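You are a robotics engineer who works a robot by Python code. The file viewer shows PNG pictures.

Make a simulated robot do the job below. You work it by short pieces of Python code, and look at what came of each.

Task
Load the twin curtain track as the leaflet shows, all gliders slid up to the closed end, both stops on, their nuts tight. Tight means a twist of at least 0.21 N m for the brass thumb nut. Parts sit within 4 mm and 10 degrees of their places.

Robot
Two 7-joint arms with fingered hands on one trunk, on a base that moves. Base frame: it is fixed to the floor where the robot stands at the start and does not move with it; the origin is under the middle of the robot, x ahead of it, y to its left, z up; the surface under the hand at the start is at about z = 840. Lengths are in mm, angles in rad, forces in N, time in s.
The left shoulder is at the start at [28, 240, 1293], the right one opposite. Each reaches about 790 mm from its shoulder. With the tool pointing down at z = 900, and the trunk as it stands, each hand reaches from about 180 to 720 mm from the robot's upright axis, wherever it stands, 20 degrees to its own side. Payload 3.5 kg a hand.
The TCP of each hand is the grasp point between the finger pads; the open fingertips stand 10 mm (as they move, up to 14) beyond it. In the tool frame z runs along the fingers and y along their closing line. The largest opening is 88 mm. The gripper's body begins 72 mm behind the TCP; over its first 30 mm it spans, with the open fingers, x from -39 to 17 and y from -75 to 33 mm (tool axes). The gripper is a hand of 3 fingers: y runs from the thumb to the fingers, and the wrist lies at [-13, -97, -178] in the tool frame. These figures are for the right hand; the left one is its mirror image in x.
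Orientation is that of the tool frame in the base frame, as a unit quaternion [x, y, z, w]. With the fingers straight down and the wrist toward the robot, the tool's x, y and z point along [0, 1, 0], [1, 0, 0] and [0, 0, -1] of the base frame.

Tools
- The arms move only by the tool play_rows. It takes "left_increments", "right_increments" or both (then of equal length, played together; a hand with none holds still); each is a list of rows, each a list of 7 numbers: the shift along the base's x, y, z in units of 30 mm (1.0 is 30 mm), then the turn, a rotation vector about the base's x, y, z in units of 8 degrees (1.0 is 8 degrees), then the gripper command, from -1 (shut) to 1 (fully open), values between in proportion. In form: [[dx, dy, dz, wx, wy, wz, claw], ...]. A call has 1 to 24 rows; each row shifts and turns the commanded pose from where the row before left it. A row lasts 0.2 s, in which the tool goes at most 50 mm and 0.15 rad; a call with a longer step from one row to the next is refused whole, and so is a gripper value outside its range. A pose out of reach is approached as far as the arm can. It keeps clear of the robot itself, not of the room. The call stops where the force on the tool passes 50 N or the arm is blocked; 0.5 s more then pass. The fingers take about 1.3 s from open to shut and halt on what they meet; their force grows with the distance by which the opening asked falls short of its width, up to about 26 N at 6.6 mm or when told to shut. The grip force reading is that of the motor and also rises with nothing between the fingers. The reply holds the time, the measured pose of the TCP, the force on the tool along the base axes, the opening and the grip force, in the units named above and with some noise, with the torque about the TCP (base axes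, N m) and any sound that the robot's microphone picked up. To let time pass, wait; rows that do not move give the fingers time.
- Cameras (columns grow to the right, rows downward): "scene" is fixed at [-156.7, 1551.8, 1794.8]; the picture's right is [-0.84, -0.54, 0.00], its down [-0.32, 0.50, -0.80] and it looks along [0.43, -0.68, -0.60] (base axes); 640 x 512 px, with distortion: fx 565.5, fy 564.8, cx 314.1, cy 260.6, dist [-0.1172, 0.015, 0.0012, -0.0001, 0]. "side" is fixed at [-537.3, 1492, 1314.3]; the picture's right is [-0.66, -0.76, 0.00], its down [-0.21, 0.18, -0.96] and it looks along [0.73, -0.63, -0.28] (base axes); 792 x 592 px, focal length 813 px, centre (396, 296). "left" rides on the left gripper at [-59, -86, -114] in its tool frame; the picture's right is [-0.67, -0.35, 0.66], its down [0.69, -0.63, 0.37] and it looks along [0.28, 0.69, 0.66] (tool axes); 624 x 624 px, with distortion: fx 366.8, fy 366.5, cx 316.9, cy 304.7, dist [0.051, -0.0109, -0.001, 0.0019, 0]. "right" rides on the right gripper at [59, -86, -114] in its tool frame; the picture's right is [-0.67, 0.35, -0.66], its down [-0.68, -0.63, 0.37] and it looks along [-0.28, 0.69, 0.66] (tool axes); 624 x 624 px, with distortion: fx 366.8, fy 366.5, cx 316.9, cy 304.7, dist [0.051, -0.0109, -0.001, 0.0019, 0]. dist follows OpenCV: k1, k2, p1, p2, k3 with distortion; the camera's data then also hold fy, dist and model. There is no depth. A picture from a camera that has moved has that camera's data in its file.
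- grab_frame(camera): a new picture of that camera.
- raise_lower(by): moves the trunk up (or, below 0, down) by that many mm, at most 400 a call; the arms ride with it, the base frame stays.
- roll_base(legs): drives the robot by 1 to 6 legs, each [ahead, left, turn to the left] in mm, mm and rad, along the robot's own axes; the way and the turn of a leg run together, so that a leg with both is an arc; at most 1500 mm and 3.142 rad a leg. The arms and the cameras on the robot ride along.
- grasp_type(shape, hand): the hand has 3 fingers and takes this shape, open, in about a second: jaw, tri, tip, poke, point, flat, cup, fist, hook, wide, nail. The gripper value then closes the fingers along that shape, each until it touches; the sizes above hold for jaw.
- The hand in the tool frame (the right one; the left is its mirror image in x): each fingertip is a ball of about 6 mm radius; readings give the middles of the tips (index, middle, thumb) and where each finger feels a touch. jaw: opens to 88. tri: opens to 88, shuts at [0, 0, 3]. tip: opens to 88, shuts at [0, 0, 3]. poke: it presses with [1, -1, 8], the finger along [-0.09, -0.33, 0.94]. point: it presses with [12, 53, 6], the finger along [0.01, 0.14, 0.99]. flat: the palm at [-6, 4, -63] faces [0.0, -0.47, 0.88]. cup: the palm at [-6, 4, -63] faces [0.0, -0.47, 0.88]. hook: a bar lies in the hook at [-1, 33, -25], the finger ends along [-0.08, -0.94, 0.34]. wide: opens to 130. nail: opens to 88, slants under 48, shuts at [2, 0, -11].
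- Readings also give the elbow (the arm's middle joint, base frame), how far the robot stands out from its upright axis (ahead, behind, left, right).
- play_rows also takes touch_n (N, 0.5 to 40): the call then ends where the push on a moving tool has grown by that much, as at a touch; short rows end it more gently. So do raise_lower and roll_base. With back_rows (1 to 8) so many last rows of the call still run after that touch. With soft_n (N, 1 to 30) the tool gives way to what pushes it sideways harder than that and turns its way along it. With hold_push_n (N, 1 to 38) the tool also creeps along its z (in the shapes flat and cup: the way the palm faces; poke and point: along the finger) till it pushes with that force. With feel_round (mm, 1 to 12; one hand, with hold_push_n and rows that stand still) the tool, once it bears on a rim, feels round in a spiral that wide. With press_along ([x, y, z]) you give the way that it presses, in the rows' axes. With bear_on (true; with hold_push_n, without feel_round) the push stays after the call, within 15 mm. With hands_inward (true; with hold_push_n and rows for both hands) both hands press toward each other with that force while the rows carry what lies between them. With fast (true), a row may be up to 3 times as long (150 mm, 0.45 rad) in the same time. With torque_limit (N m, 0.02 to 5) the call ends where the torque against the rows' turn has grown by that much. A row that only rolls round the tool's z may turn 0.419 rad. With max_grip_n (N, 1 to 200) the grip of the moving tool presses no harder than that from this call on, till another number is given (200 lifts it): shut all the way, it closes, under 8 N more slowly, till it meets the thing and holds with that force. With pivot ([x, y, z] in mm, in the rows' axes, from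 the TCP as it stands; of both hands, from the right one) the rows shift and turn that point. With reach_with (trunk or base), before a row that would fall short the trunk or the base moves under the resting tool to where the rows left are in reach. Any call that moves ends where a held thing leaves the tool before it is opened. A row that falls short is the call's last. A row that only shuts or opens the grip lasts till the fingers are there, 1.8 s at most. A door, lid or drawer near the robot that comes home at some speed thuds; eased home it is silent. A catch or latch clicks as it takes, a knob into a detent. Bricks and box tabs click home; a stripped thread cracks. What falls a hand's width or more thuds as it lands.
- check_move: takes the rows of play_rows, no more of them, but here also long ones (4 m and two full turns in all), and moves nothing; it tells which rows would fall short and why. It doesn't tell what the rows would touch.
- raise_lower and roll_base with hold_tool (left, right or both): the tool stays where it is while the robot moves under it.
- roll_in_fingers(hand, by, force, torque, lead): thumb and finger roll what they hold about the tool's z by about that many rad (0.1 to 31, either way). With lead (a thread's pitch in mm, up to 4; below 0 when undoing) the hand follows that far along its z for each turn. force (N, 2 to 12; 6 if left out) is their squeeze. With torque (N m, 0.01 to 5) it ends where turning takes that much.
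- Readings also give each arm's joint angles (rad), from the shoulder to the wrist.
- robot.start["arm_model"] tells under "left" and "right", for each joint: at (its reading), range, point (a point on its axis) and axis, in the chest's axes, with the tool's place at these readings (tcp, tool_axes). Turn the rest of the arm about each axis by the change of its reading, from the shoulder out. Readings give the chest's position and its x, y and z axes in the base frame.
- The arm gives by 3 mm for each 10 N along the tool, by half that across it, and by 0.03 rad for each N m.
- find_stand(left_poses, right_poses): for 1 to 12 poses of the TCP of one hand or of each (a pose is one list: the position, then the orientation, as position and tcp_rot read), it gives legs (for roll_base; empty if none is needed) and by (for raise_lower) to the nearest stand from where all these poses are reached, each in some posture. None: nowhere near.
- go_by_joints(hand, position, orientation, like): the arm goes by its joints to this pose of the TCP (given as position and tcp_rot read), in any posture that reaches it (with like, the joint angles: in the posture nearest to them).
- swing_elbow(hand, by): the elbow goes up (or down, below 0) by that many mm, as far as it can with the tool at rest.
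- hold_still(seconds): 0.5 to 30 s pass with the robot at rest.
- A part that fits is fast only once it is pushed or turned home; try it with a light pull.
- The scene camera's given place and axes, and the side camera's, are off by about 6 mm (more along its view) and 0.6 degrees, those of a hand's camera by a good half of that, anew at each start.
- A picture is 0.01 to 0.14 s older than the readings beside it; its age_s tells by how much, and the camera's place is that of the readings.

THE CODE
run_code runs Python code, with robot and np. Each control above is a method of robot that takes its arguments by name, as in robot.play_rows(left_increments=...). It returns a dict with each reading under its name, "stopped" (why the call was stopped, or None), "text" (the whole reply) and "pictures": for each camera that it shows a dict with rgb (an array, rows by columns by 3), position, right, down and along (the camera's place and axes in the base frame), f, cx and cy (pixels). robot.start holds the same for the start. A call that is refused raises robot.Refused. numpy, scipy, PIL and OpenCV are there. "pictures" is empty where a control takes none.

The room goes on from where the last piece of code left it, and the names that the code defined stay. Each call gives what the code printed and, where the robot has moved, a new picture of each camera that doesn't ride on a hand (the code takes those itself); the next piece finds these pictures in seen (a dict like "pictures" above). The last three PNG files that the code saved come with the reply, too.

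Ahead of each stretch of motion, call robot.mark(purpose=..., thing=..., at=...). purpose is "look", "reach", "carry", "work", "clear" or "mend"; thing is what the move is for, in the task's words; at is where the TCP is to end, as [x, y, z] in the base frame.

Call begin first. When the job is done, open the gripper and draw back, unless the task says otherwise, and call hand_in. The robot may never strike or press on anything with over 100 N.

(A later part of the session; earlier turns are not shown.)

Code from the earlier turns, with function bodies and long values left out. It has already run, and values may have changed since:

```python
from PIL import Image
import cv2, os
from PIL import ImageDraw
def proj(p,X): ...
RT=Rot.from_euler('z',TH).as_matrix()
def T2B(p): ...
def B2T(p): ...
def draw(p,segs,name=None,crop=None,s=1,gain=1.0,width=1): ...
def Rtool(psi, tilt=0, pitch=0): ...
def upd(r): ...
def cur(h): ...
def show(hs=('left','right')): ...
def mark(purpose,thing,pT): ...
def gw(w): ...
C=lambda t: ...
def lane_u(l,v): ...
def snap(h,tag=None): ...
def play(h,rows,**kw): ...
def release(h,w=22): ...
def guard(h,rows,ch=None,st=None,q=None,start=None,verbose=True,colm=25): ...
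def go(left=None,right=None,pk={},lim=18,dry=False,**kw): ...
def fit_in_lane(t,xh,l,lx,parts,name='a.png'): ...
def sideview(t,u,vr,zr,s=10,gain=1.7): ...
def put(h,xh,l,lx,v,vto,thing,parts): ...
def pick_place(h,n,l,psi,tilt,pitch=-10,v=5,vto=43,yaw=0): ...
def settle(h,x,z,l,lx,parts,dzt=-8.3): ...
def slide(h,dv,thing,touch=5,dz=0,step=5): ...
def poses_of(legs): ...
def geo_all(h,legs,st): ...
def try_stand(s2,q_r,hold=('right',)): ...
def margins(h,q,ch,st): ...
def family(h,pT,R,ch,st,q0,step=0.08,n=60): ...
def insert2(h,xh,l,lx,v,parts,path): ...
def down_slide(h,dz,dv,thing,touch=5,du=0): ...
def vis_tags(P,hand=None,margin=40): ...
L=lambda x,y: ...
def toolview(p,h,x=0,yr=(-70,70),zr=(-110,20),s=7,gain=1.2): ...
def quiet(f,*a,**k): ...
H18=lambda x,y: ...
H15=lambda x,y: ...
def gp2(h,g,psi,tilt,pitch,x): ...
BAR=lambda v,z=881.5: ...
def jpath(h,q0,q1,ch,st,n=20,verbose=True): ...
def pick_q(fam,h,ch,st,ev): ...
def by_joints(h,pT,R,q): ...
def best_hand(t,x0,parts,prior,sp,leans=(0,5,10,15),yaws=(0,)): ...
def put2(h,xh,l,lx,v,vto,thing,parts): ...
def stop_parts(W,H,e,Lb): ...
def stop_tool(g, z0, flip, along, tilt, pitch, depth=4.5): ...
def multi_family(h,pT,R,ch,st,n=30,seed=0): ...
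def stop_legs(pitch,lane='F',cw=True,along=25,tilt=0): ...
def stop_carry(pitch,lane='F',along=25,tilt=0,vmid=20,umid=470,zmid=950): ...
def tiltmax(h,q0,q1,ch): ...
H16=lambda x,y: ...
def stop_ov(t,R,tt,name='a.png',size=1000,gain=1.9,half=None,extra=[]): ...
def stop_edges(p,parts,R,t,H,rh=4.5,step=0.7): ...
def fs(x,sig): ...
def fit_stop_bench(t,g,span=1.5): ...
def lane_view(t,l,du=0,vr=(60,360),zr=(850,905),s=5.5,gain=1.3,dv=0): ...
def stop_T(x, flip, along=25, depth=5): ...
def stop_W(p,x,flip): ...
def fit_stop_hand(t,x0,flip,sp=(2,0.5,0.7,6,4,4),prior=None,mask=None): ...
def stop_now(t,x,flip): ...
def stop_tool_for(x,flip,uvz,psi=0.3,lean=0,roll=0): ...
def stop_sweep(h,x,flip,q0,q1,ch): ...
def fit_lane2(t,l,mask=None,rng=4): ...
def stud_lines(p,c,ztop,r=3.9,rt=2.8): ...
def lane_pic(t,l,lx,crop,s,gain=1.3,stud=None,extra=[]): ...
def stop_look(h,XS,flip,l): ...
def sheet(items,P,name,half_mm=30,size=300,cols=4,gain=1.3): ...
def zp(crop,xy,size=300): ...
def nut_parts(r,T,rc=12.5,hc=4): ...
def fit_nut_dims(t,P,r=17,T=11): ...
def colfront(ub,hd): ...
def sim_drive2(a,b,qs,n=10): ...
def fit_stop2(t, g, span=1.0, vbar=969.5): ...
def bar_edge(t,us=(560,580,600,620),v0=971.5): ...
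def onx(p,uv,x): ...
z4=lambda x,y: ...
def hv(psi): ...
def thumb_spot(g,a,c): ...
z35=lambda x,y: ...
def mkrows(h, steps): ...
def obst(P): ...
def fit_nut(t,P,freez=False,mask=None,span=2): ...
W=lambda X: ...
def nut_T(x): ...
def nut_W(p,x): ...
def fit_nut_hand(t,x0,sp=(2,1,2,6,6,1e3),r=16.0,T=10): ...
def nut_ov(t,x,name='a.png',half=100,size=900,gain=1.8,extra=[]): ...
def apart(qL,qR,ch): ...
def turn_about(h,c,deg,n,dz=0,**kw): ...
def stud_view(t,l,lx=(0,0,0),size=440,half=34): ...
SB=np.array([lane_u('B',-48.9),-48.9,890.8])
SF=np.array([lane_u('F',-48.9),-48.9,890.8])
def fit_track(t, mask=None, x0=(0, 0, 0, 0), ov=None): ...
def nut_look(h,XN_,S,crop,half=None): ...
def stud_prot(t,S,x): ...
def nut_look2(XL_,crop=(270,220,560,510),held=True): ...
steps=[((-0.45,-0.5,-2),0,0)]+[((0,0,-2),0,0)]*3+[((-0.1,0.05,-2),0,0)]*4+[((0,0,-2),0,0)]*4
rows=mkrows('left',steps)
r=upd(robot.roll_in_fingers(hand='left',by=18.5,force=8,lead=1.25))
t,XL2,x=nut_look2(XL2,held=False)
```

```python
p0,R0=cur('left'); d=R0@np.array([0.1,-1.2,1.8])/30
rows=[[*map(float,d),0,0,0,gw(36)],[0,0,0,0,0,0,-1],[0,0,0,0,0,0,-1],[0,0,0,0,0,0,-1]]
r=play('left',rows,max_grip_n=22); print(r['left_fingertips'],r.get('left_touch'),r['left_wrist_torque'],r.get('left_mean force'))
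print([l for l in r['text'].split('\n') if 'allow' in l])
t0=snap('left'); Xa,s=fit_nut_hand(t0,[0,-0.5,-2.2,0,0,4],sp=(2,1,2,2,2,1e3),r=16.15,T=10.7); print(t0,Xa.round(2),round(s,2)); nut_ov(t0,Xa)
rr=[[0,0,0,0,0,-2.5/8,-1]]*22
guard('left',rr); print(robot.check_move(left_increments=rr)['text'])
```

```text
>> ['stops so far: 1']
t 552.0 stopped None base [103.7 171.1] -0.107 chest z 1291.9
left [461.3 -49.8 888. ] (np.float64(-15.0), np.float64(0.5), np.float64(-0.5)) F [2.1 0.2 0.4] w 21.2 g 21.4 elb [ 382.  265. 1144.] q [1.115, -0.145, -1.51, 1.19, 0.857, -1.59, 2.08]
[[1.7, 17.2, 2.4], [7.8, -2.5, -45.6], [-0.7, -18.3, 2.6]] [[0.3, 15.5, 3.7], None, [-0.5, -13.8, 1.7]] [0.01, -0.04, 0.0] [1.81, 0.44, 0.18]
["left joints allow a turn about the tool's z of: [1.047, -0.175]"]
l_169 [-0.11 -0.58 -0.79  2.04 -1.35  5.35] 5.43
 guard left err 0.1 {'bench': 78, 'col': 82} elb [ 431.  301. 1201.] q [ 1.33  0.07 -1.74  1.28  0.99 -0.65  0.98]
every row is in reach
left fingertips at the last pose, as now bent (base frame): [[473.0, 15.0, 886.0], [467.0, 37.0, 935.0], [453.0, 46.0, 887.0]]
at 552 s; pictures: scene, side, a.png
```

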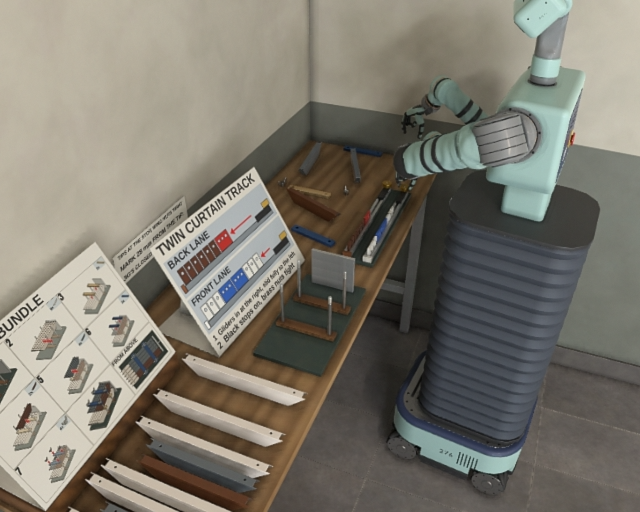

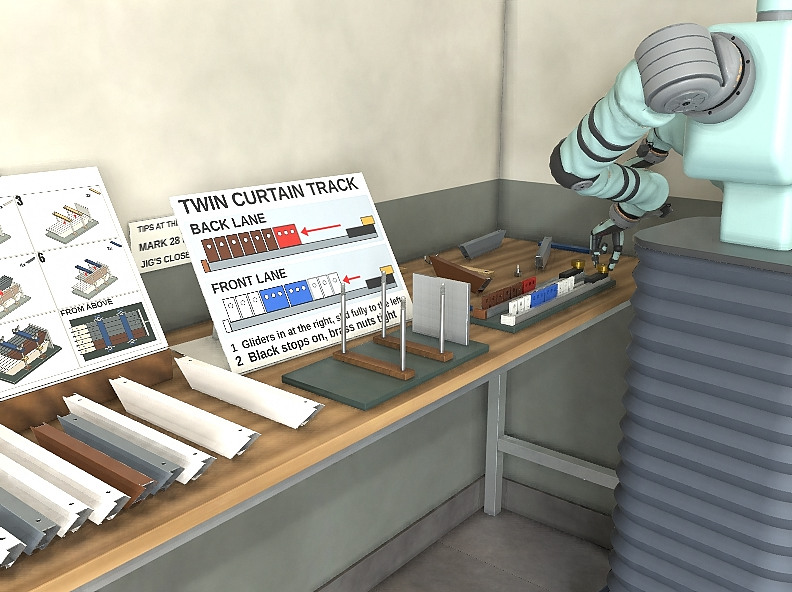

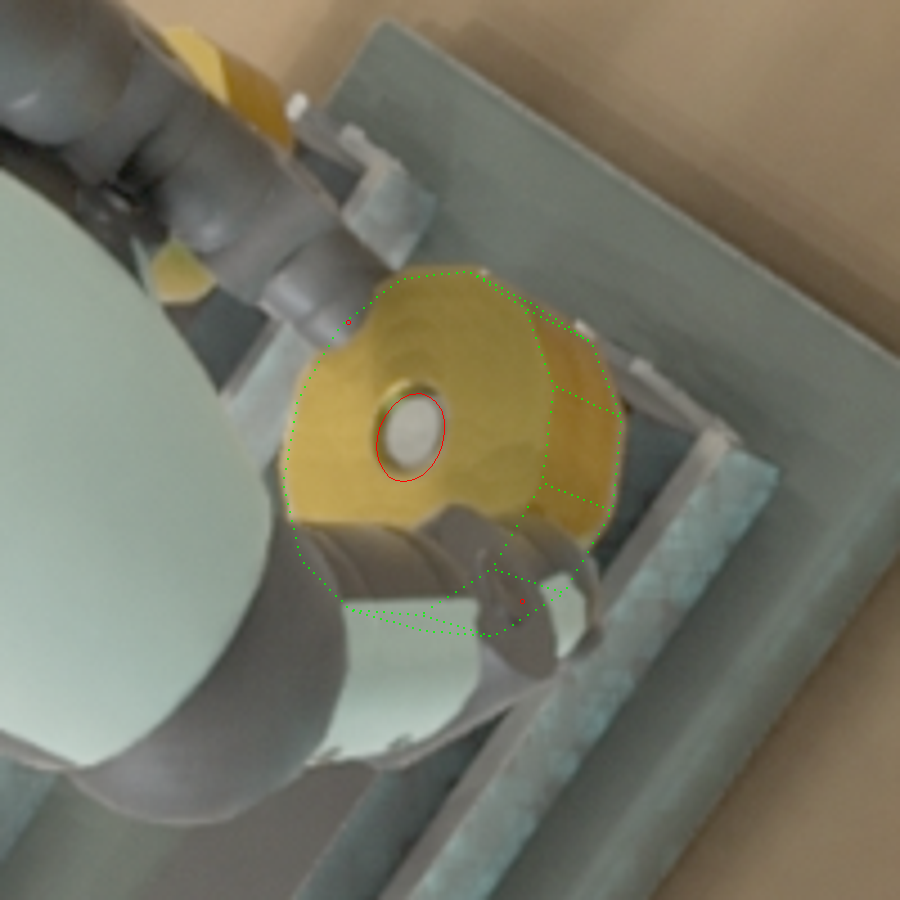

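```python
r=play('left',[[0,0,0,0,0,-2.5/8,-1]]*22,torque_limit=0.3); print(r['left_fingertips'],r.get('left_touch'),r['left_wrist_torque']); print([l for l in r['text'].split('\n') if 'allow' in l or 'sound' in l])
t1=snap('left'); Xb,s=fit_nut_hand(t1,Xa,sp=(2,1,2,2,2,1e3),r=16.15,T=10.7); print(t1,Xb.round(2),round(s,2))
nut_ov(t1,Xb)
```

```text
>> ['stops so far: 1']
t 554.3 stopped stopped in row 6 (left hand): the torque grew by the amount asked; the commanded pose is now the measured one base [103.7 171. ] -0.107 chest z 1292.2
left [462.  -48.2 887.7] (np.float64(-27.3), np.float64(1.1), np.float64(-0.5)) F [2.2 1.6 0.5] w 21.3 g 22.3 elb [ 393.  278. 1154.] q [1.143, -0.075, -1.546, 1.264, 0.824, -1.419, 1.874]
[[1.7, 17.2, 2.4], [7.0, -1.8, -48.9], [-3.8, -17.6, 2.5]] [[-0.1, 16.2, 3.3], None, [-2.8, -13.4, 2.3]] [0.05, -0.02, 0.29]
["left joints allow a turn about the tool's z of: [0.873, -0.349]"]
l_170 [ -1.26  -0.2   -0.17   1.97  -2.32 -11.37] 5.48
at 554 s; pictures: scene, side, a.png
```

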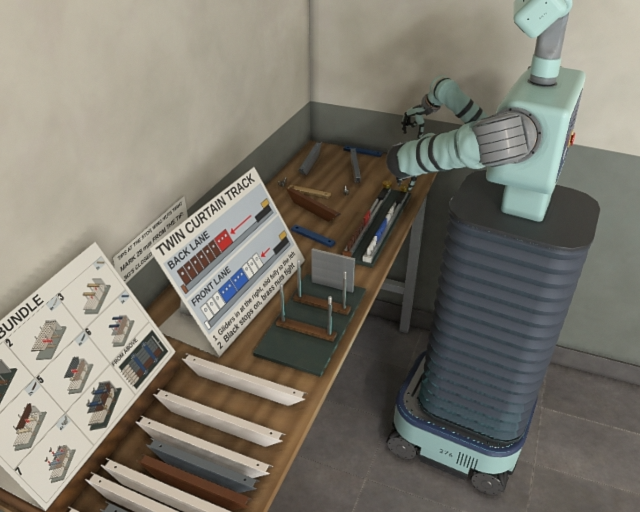

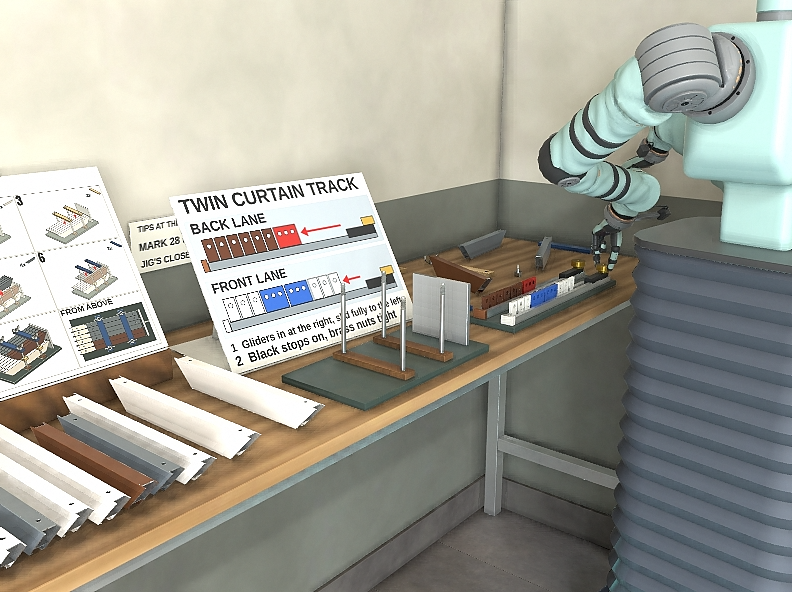

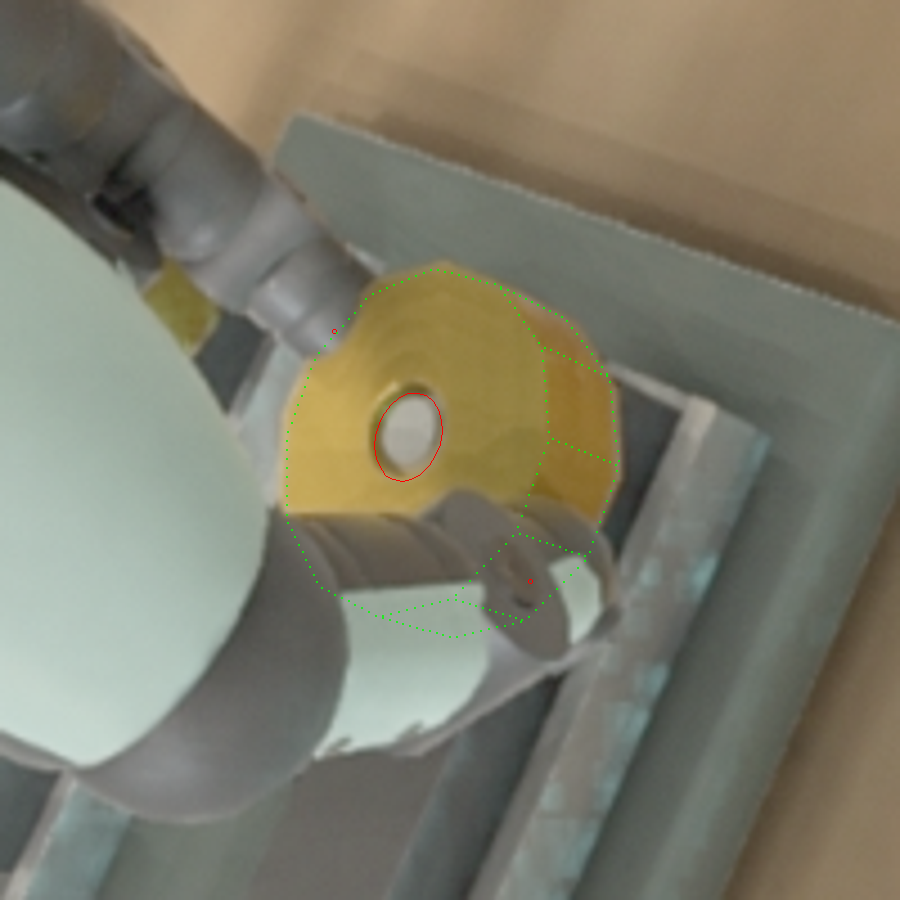

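```python
p0,R0=cur('left'); pT=B2T(p0); EP=np.array([470,190,1050.])
mark('clear','brass thumb nut (front lane)',EP)
release('left',46)
go(left=[(pT+[0,0,30],R0,None),(pT+[5,25,75],R0,None)],pk=dict(vmax=30,blend=8))
ta=snap('left')
go(left=[(EP,Rtool(-25),gw(70))])
tb=snap('left'); print(ta,tb)
draw(C(ta),[],'a.png',(250,200,624,574),3,1.3); draw(C(tb),[],'b.png',None,2,1.3)
```

```text
released 46.4 555.9
 guard left err 0.1 {} elb [ 427.  313. 1181.] q [ 1.22  0.09 -1.43  1.56  0.99 -1.64  1.93]
 arms apart 71
>> ["left joints allow a turn about the tool's z of: [2.269, -0.873]", 'stops so far: 1']
t 557.1 stopped None base [103.7 171.1] -0.107 chest z 1293.0
left [466.8 -21.8 964.2] (np.float64(-27.3), np.float64(1.0), np.float64(-0.3)) F [-0.7  0.1 -0.7] w 46.4 g 0.0 elb [ 425.  314. 1182.] q [1.223, 0.087, -1.428, 1.573, 1.002, -1.655, 1.939]
 guard left err 0.1 {} elb [ 433.  526. 1243.] q [ 1.17  0.83 -1.31  2.33  1.18 -1.74  1.97]
>> ["left joints allow a turn about the tool's z of: [5.585, -0.524]", 'stops so far: 1']
t 559.3 stopped None base [103.7 171. ] -0.107 chest z 1291.2
left [ 470.7  189.6 1050.1] (np.float64(-24.8), np.float64(0.2), np.float64(-0.3)) F [ 1.3  0.3 -0.7] w 71.5 g 0.0 elb [ 434.  525. 1240.] q [1.169, 0.819, -1.293, 2.342, 1.196, -1.773, 1.99]
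l_171 l_172
at 559 s; pictures: scene, side, a.png, b.png
```

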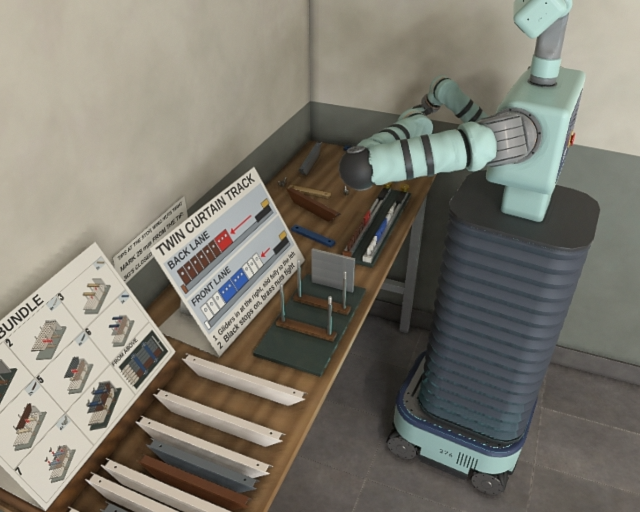

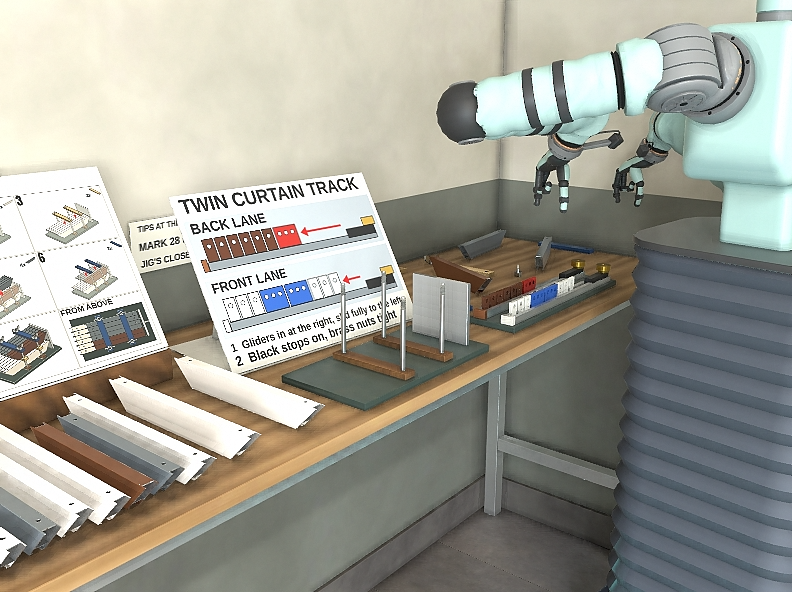

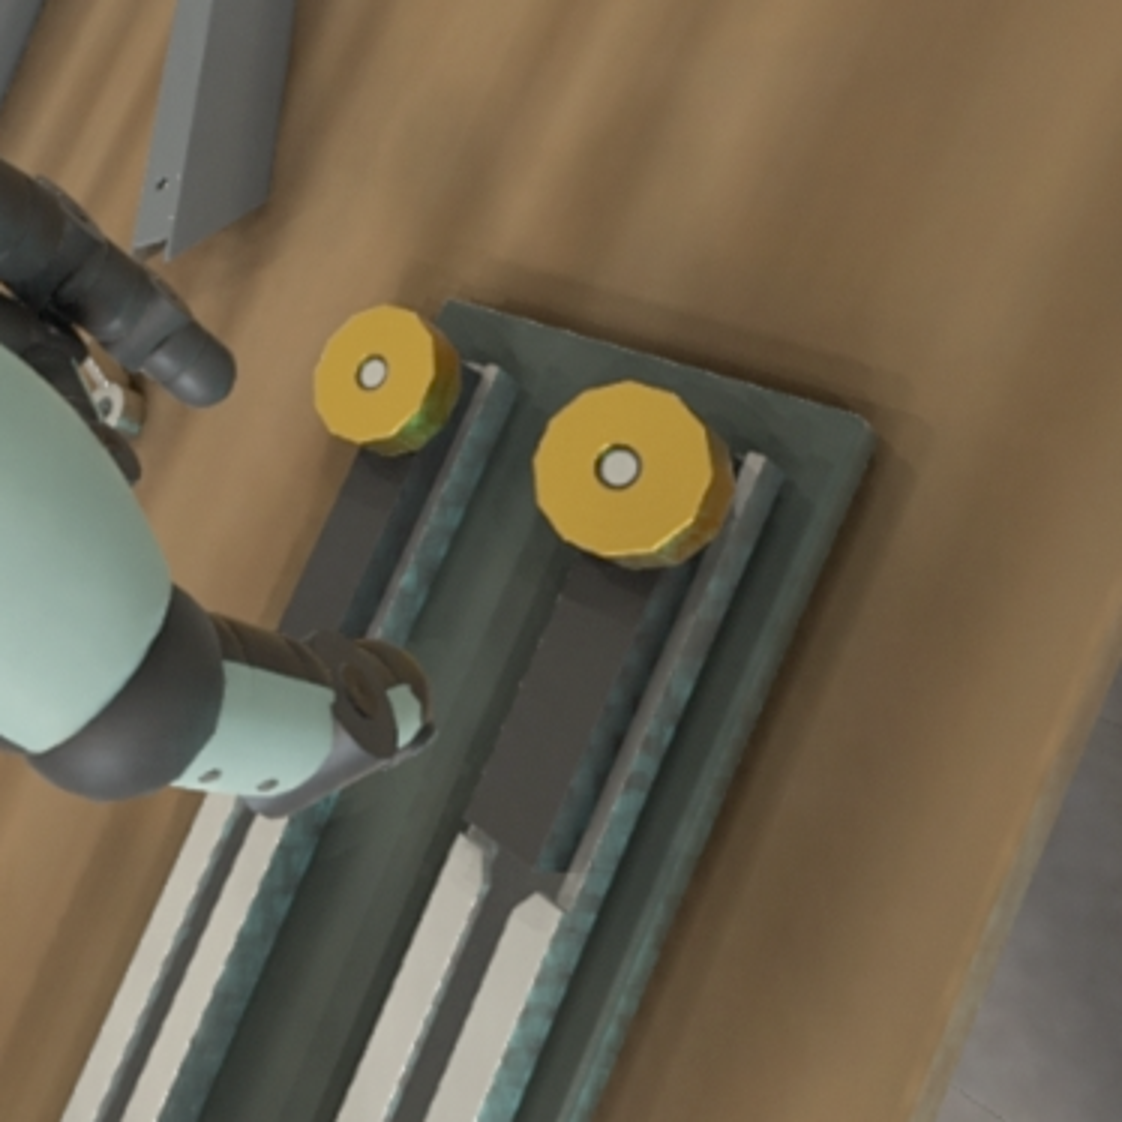

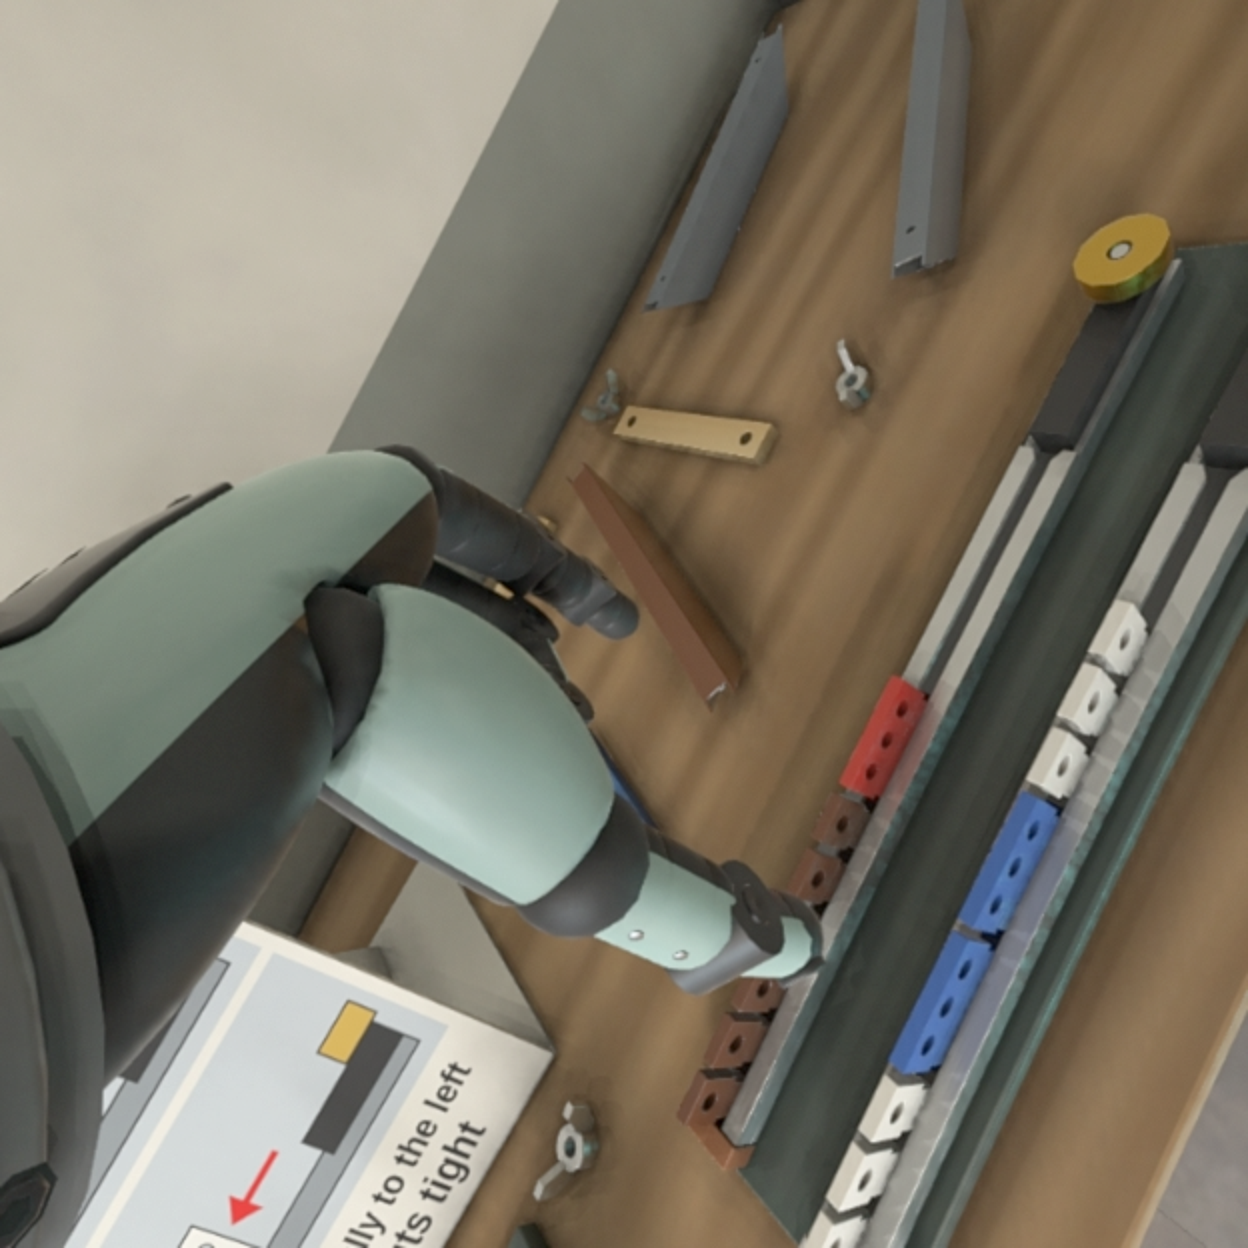

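```python
for nm,S__ in (('back',SB),('front',SF)):
    x,s=fit_nut('l_171',[S__[0]+0.8,S__[1],890.5],True,span=3); print(nm,x.round(2),'angle mod 30',round(x[2]%30,1),round(s,2))
M=RT.T@nut_W(C('l_170'),Xb)[0]; print('front while held',round(np.degrees(np.arctan2(M[1,0],M[0,0]))%30,1))
def strip(t,l,du):
    p=C(t); vs=np.arange(350,-75,-1/3.2); zs=np.arange(900,855,-1/3.2); V,Z=np.meshgrid(vs,zs)
    uv=proj(p,T2B(np.stack([lane_u(l,V)+du,V,Z],-1))).astype(np.float32)
    im=Image.fromarray((255*(cv2.remap(p['rgb'],uv[...,0],uv[...,1],cv2.INTER_CUBIC)/255.)**(1/1.4)).astype(np.uint8)); d=ImageDraw.Draw(im,'RGBA')
    for v in range(340,-70,-20): d.line([((350-v)*3.2,0),((350-v)*3.2,12)],fill='yellow'); d.text(((350-v)*3.2+2,0),str(v),fill='yellow')
    d.text((2,20),t+l,fill='cyan'); return im
ims=[strip('l_172','B',-3),strip('l_161','B',-3),strip('l_172','F',-3),strip('l_161','F',-3),strip('l_117','F',-3)]
S_=Image.new('RGB',(ims[0].width,sum(i.height+4 for i in ims)))
for i,im in enumerate(ims): S_.paste(im,(0,i*(im.height+4)))
S_.save('a.png')
a=robot.start['pictures']['side']['rgb']; b=seen['side']['rgb']
Image.fromarray(np.vstack([a[200:592,0:660],b[200:592,0:660]])).resize((1320,1568),Image.BICUBIC).save('b.png')
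a=robot.start['pictures']['scene']['rgb']; b=seen['scene']['rgb']
Image.fromarray(np.hstack([a[120:512,0:450],b[120:512,0:450]])).resize((1620,706),Image.BICUBIC).save('c.png')
```

```text
back [524.92 -49.82  16.23 885.29] angle mod 30 16.2 5.57
front [460.88 -49.64  16.5  892.19] angle mod 30 16.5 6.24
front while held 21.5
at 559 s; pictures: a.png, b.png, c.png
```

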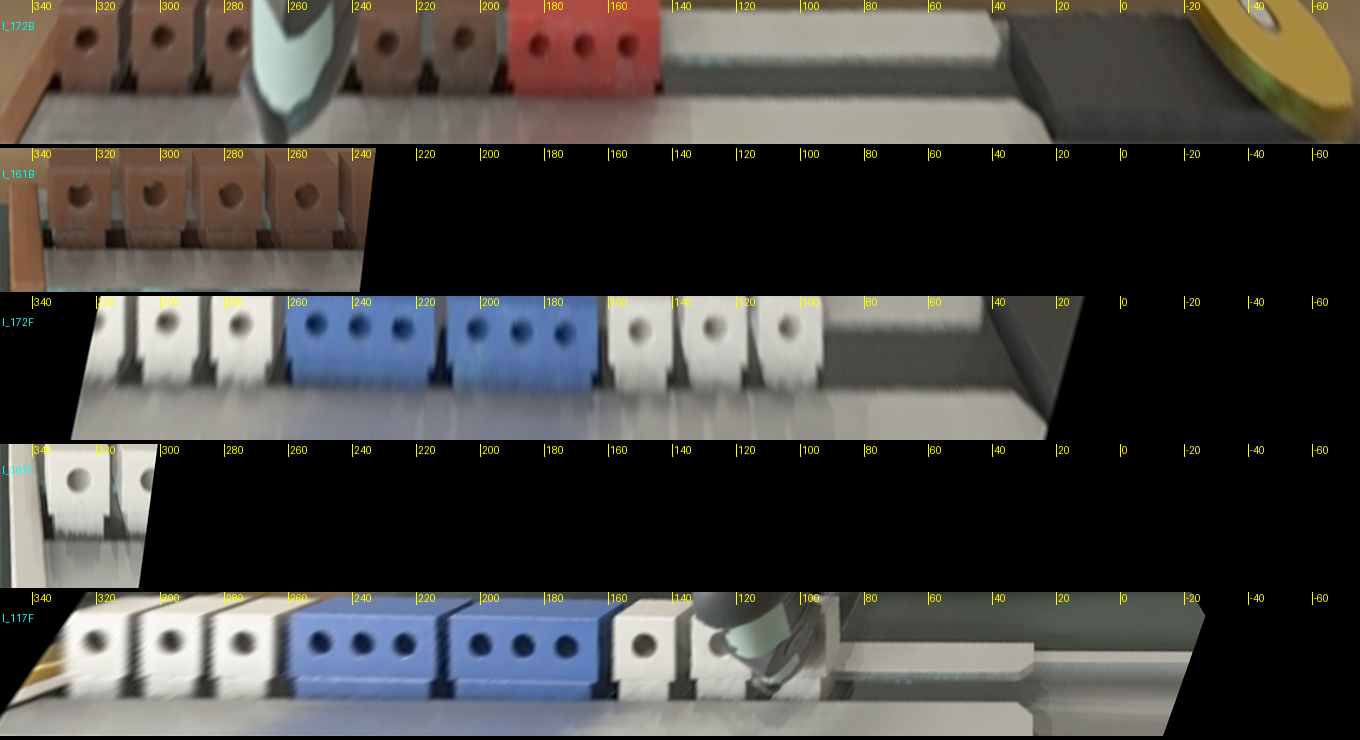

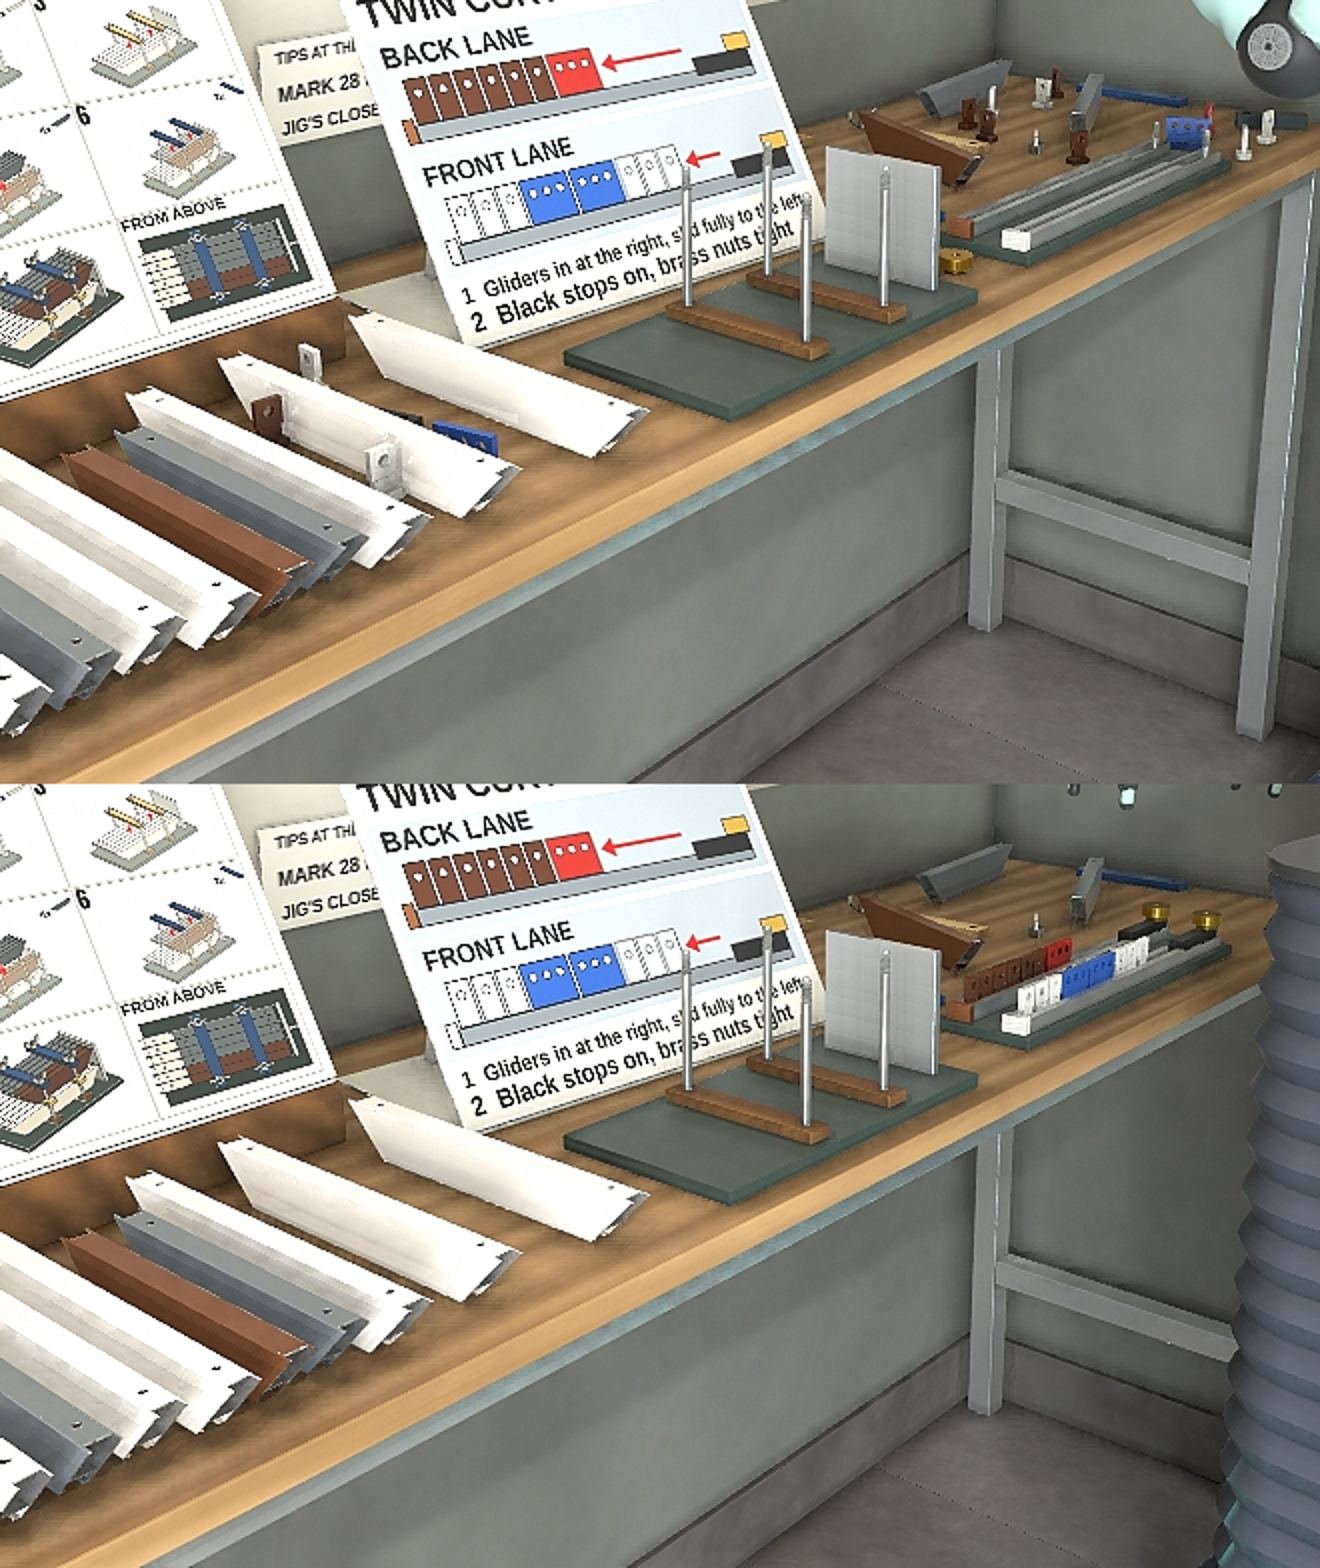

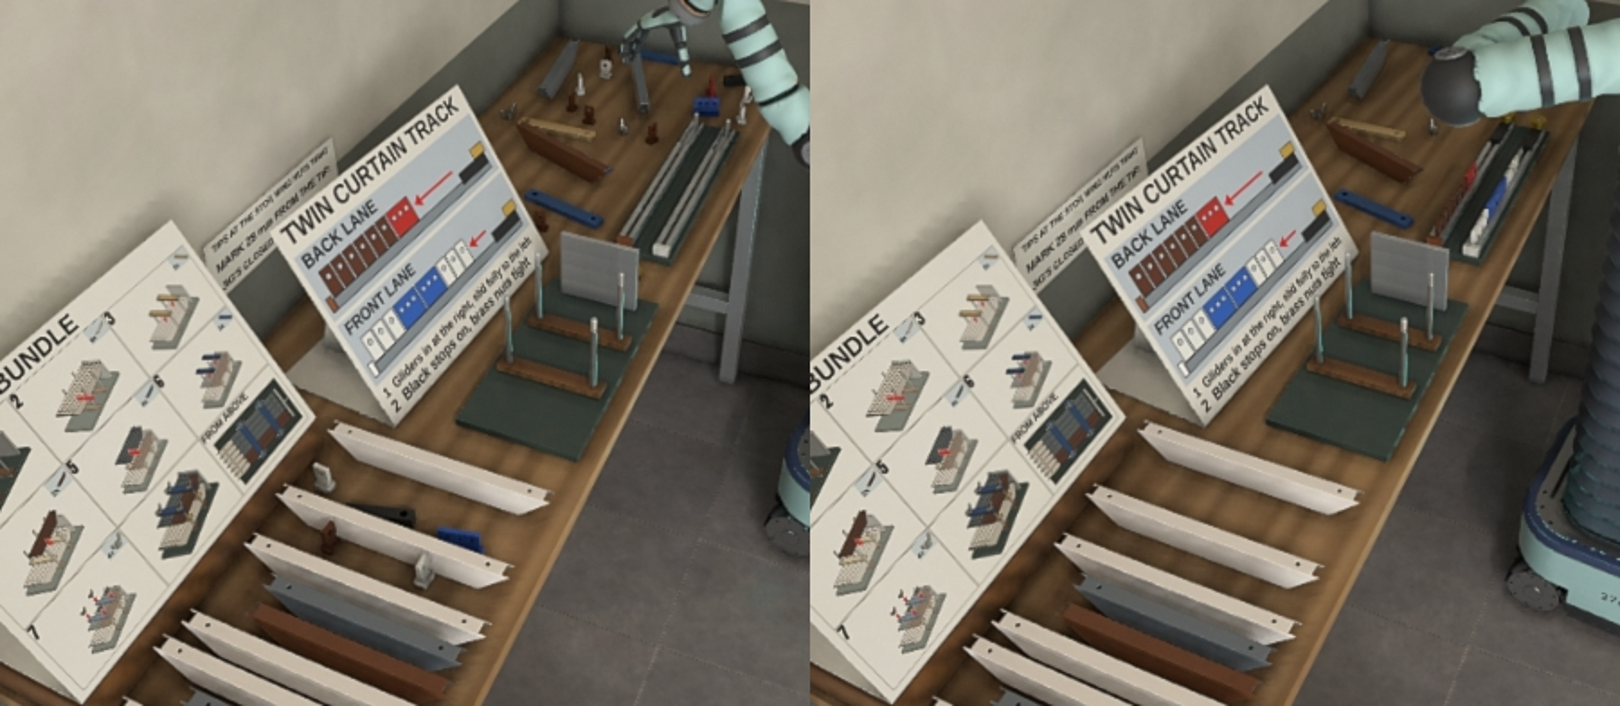

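Request:
hand_in()

```text
Handed in.
```

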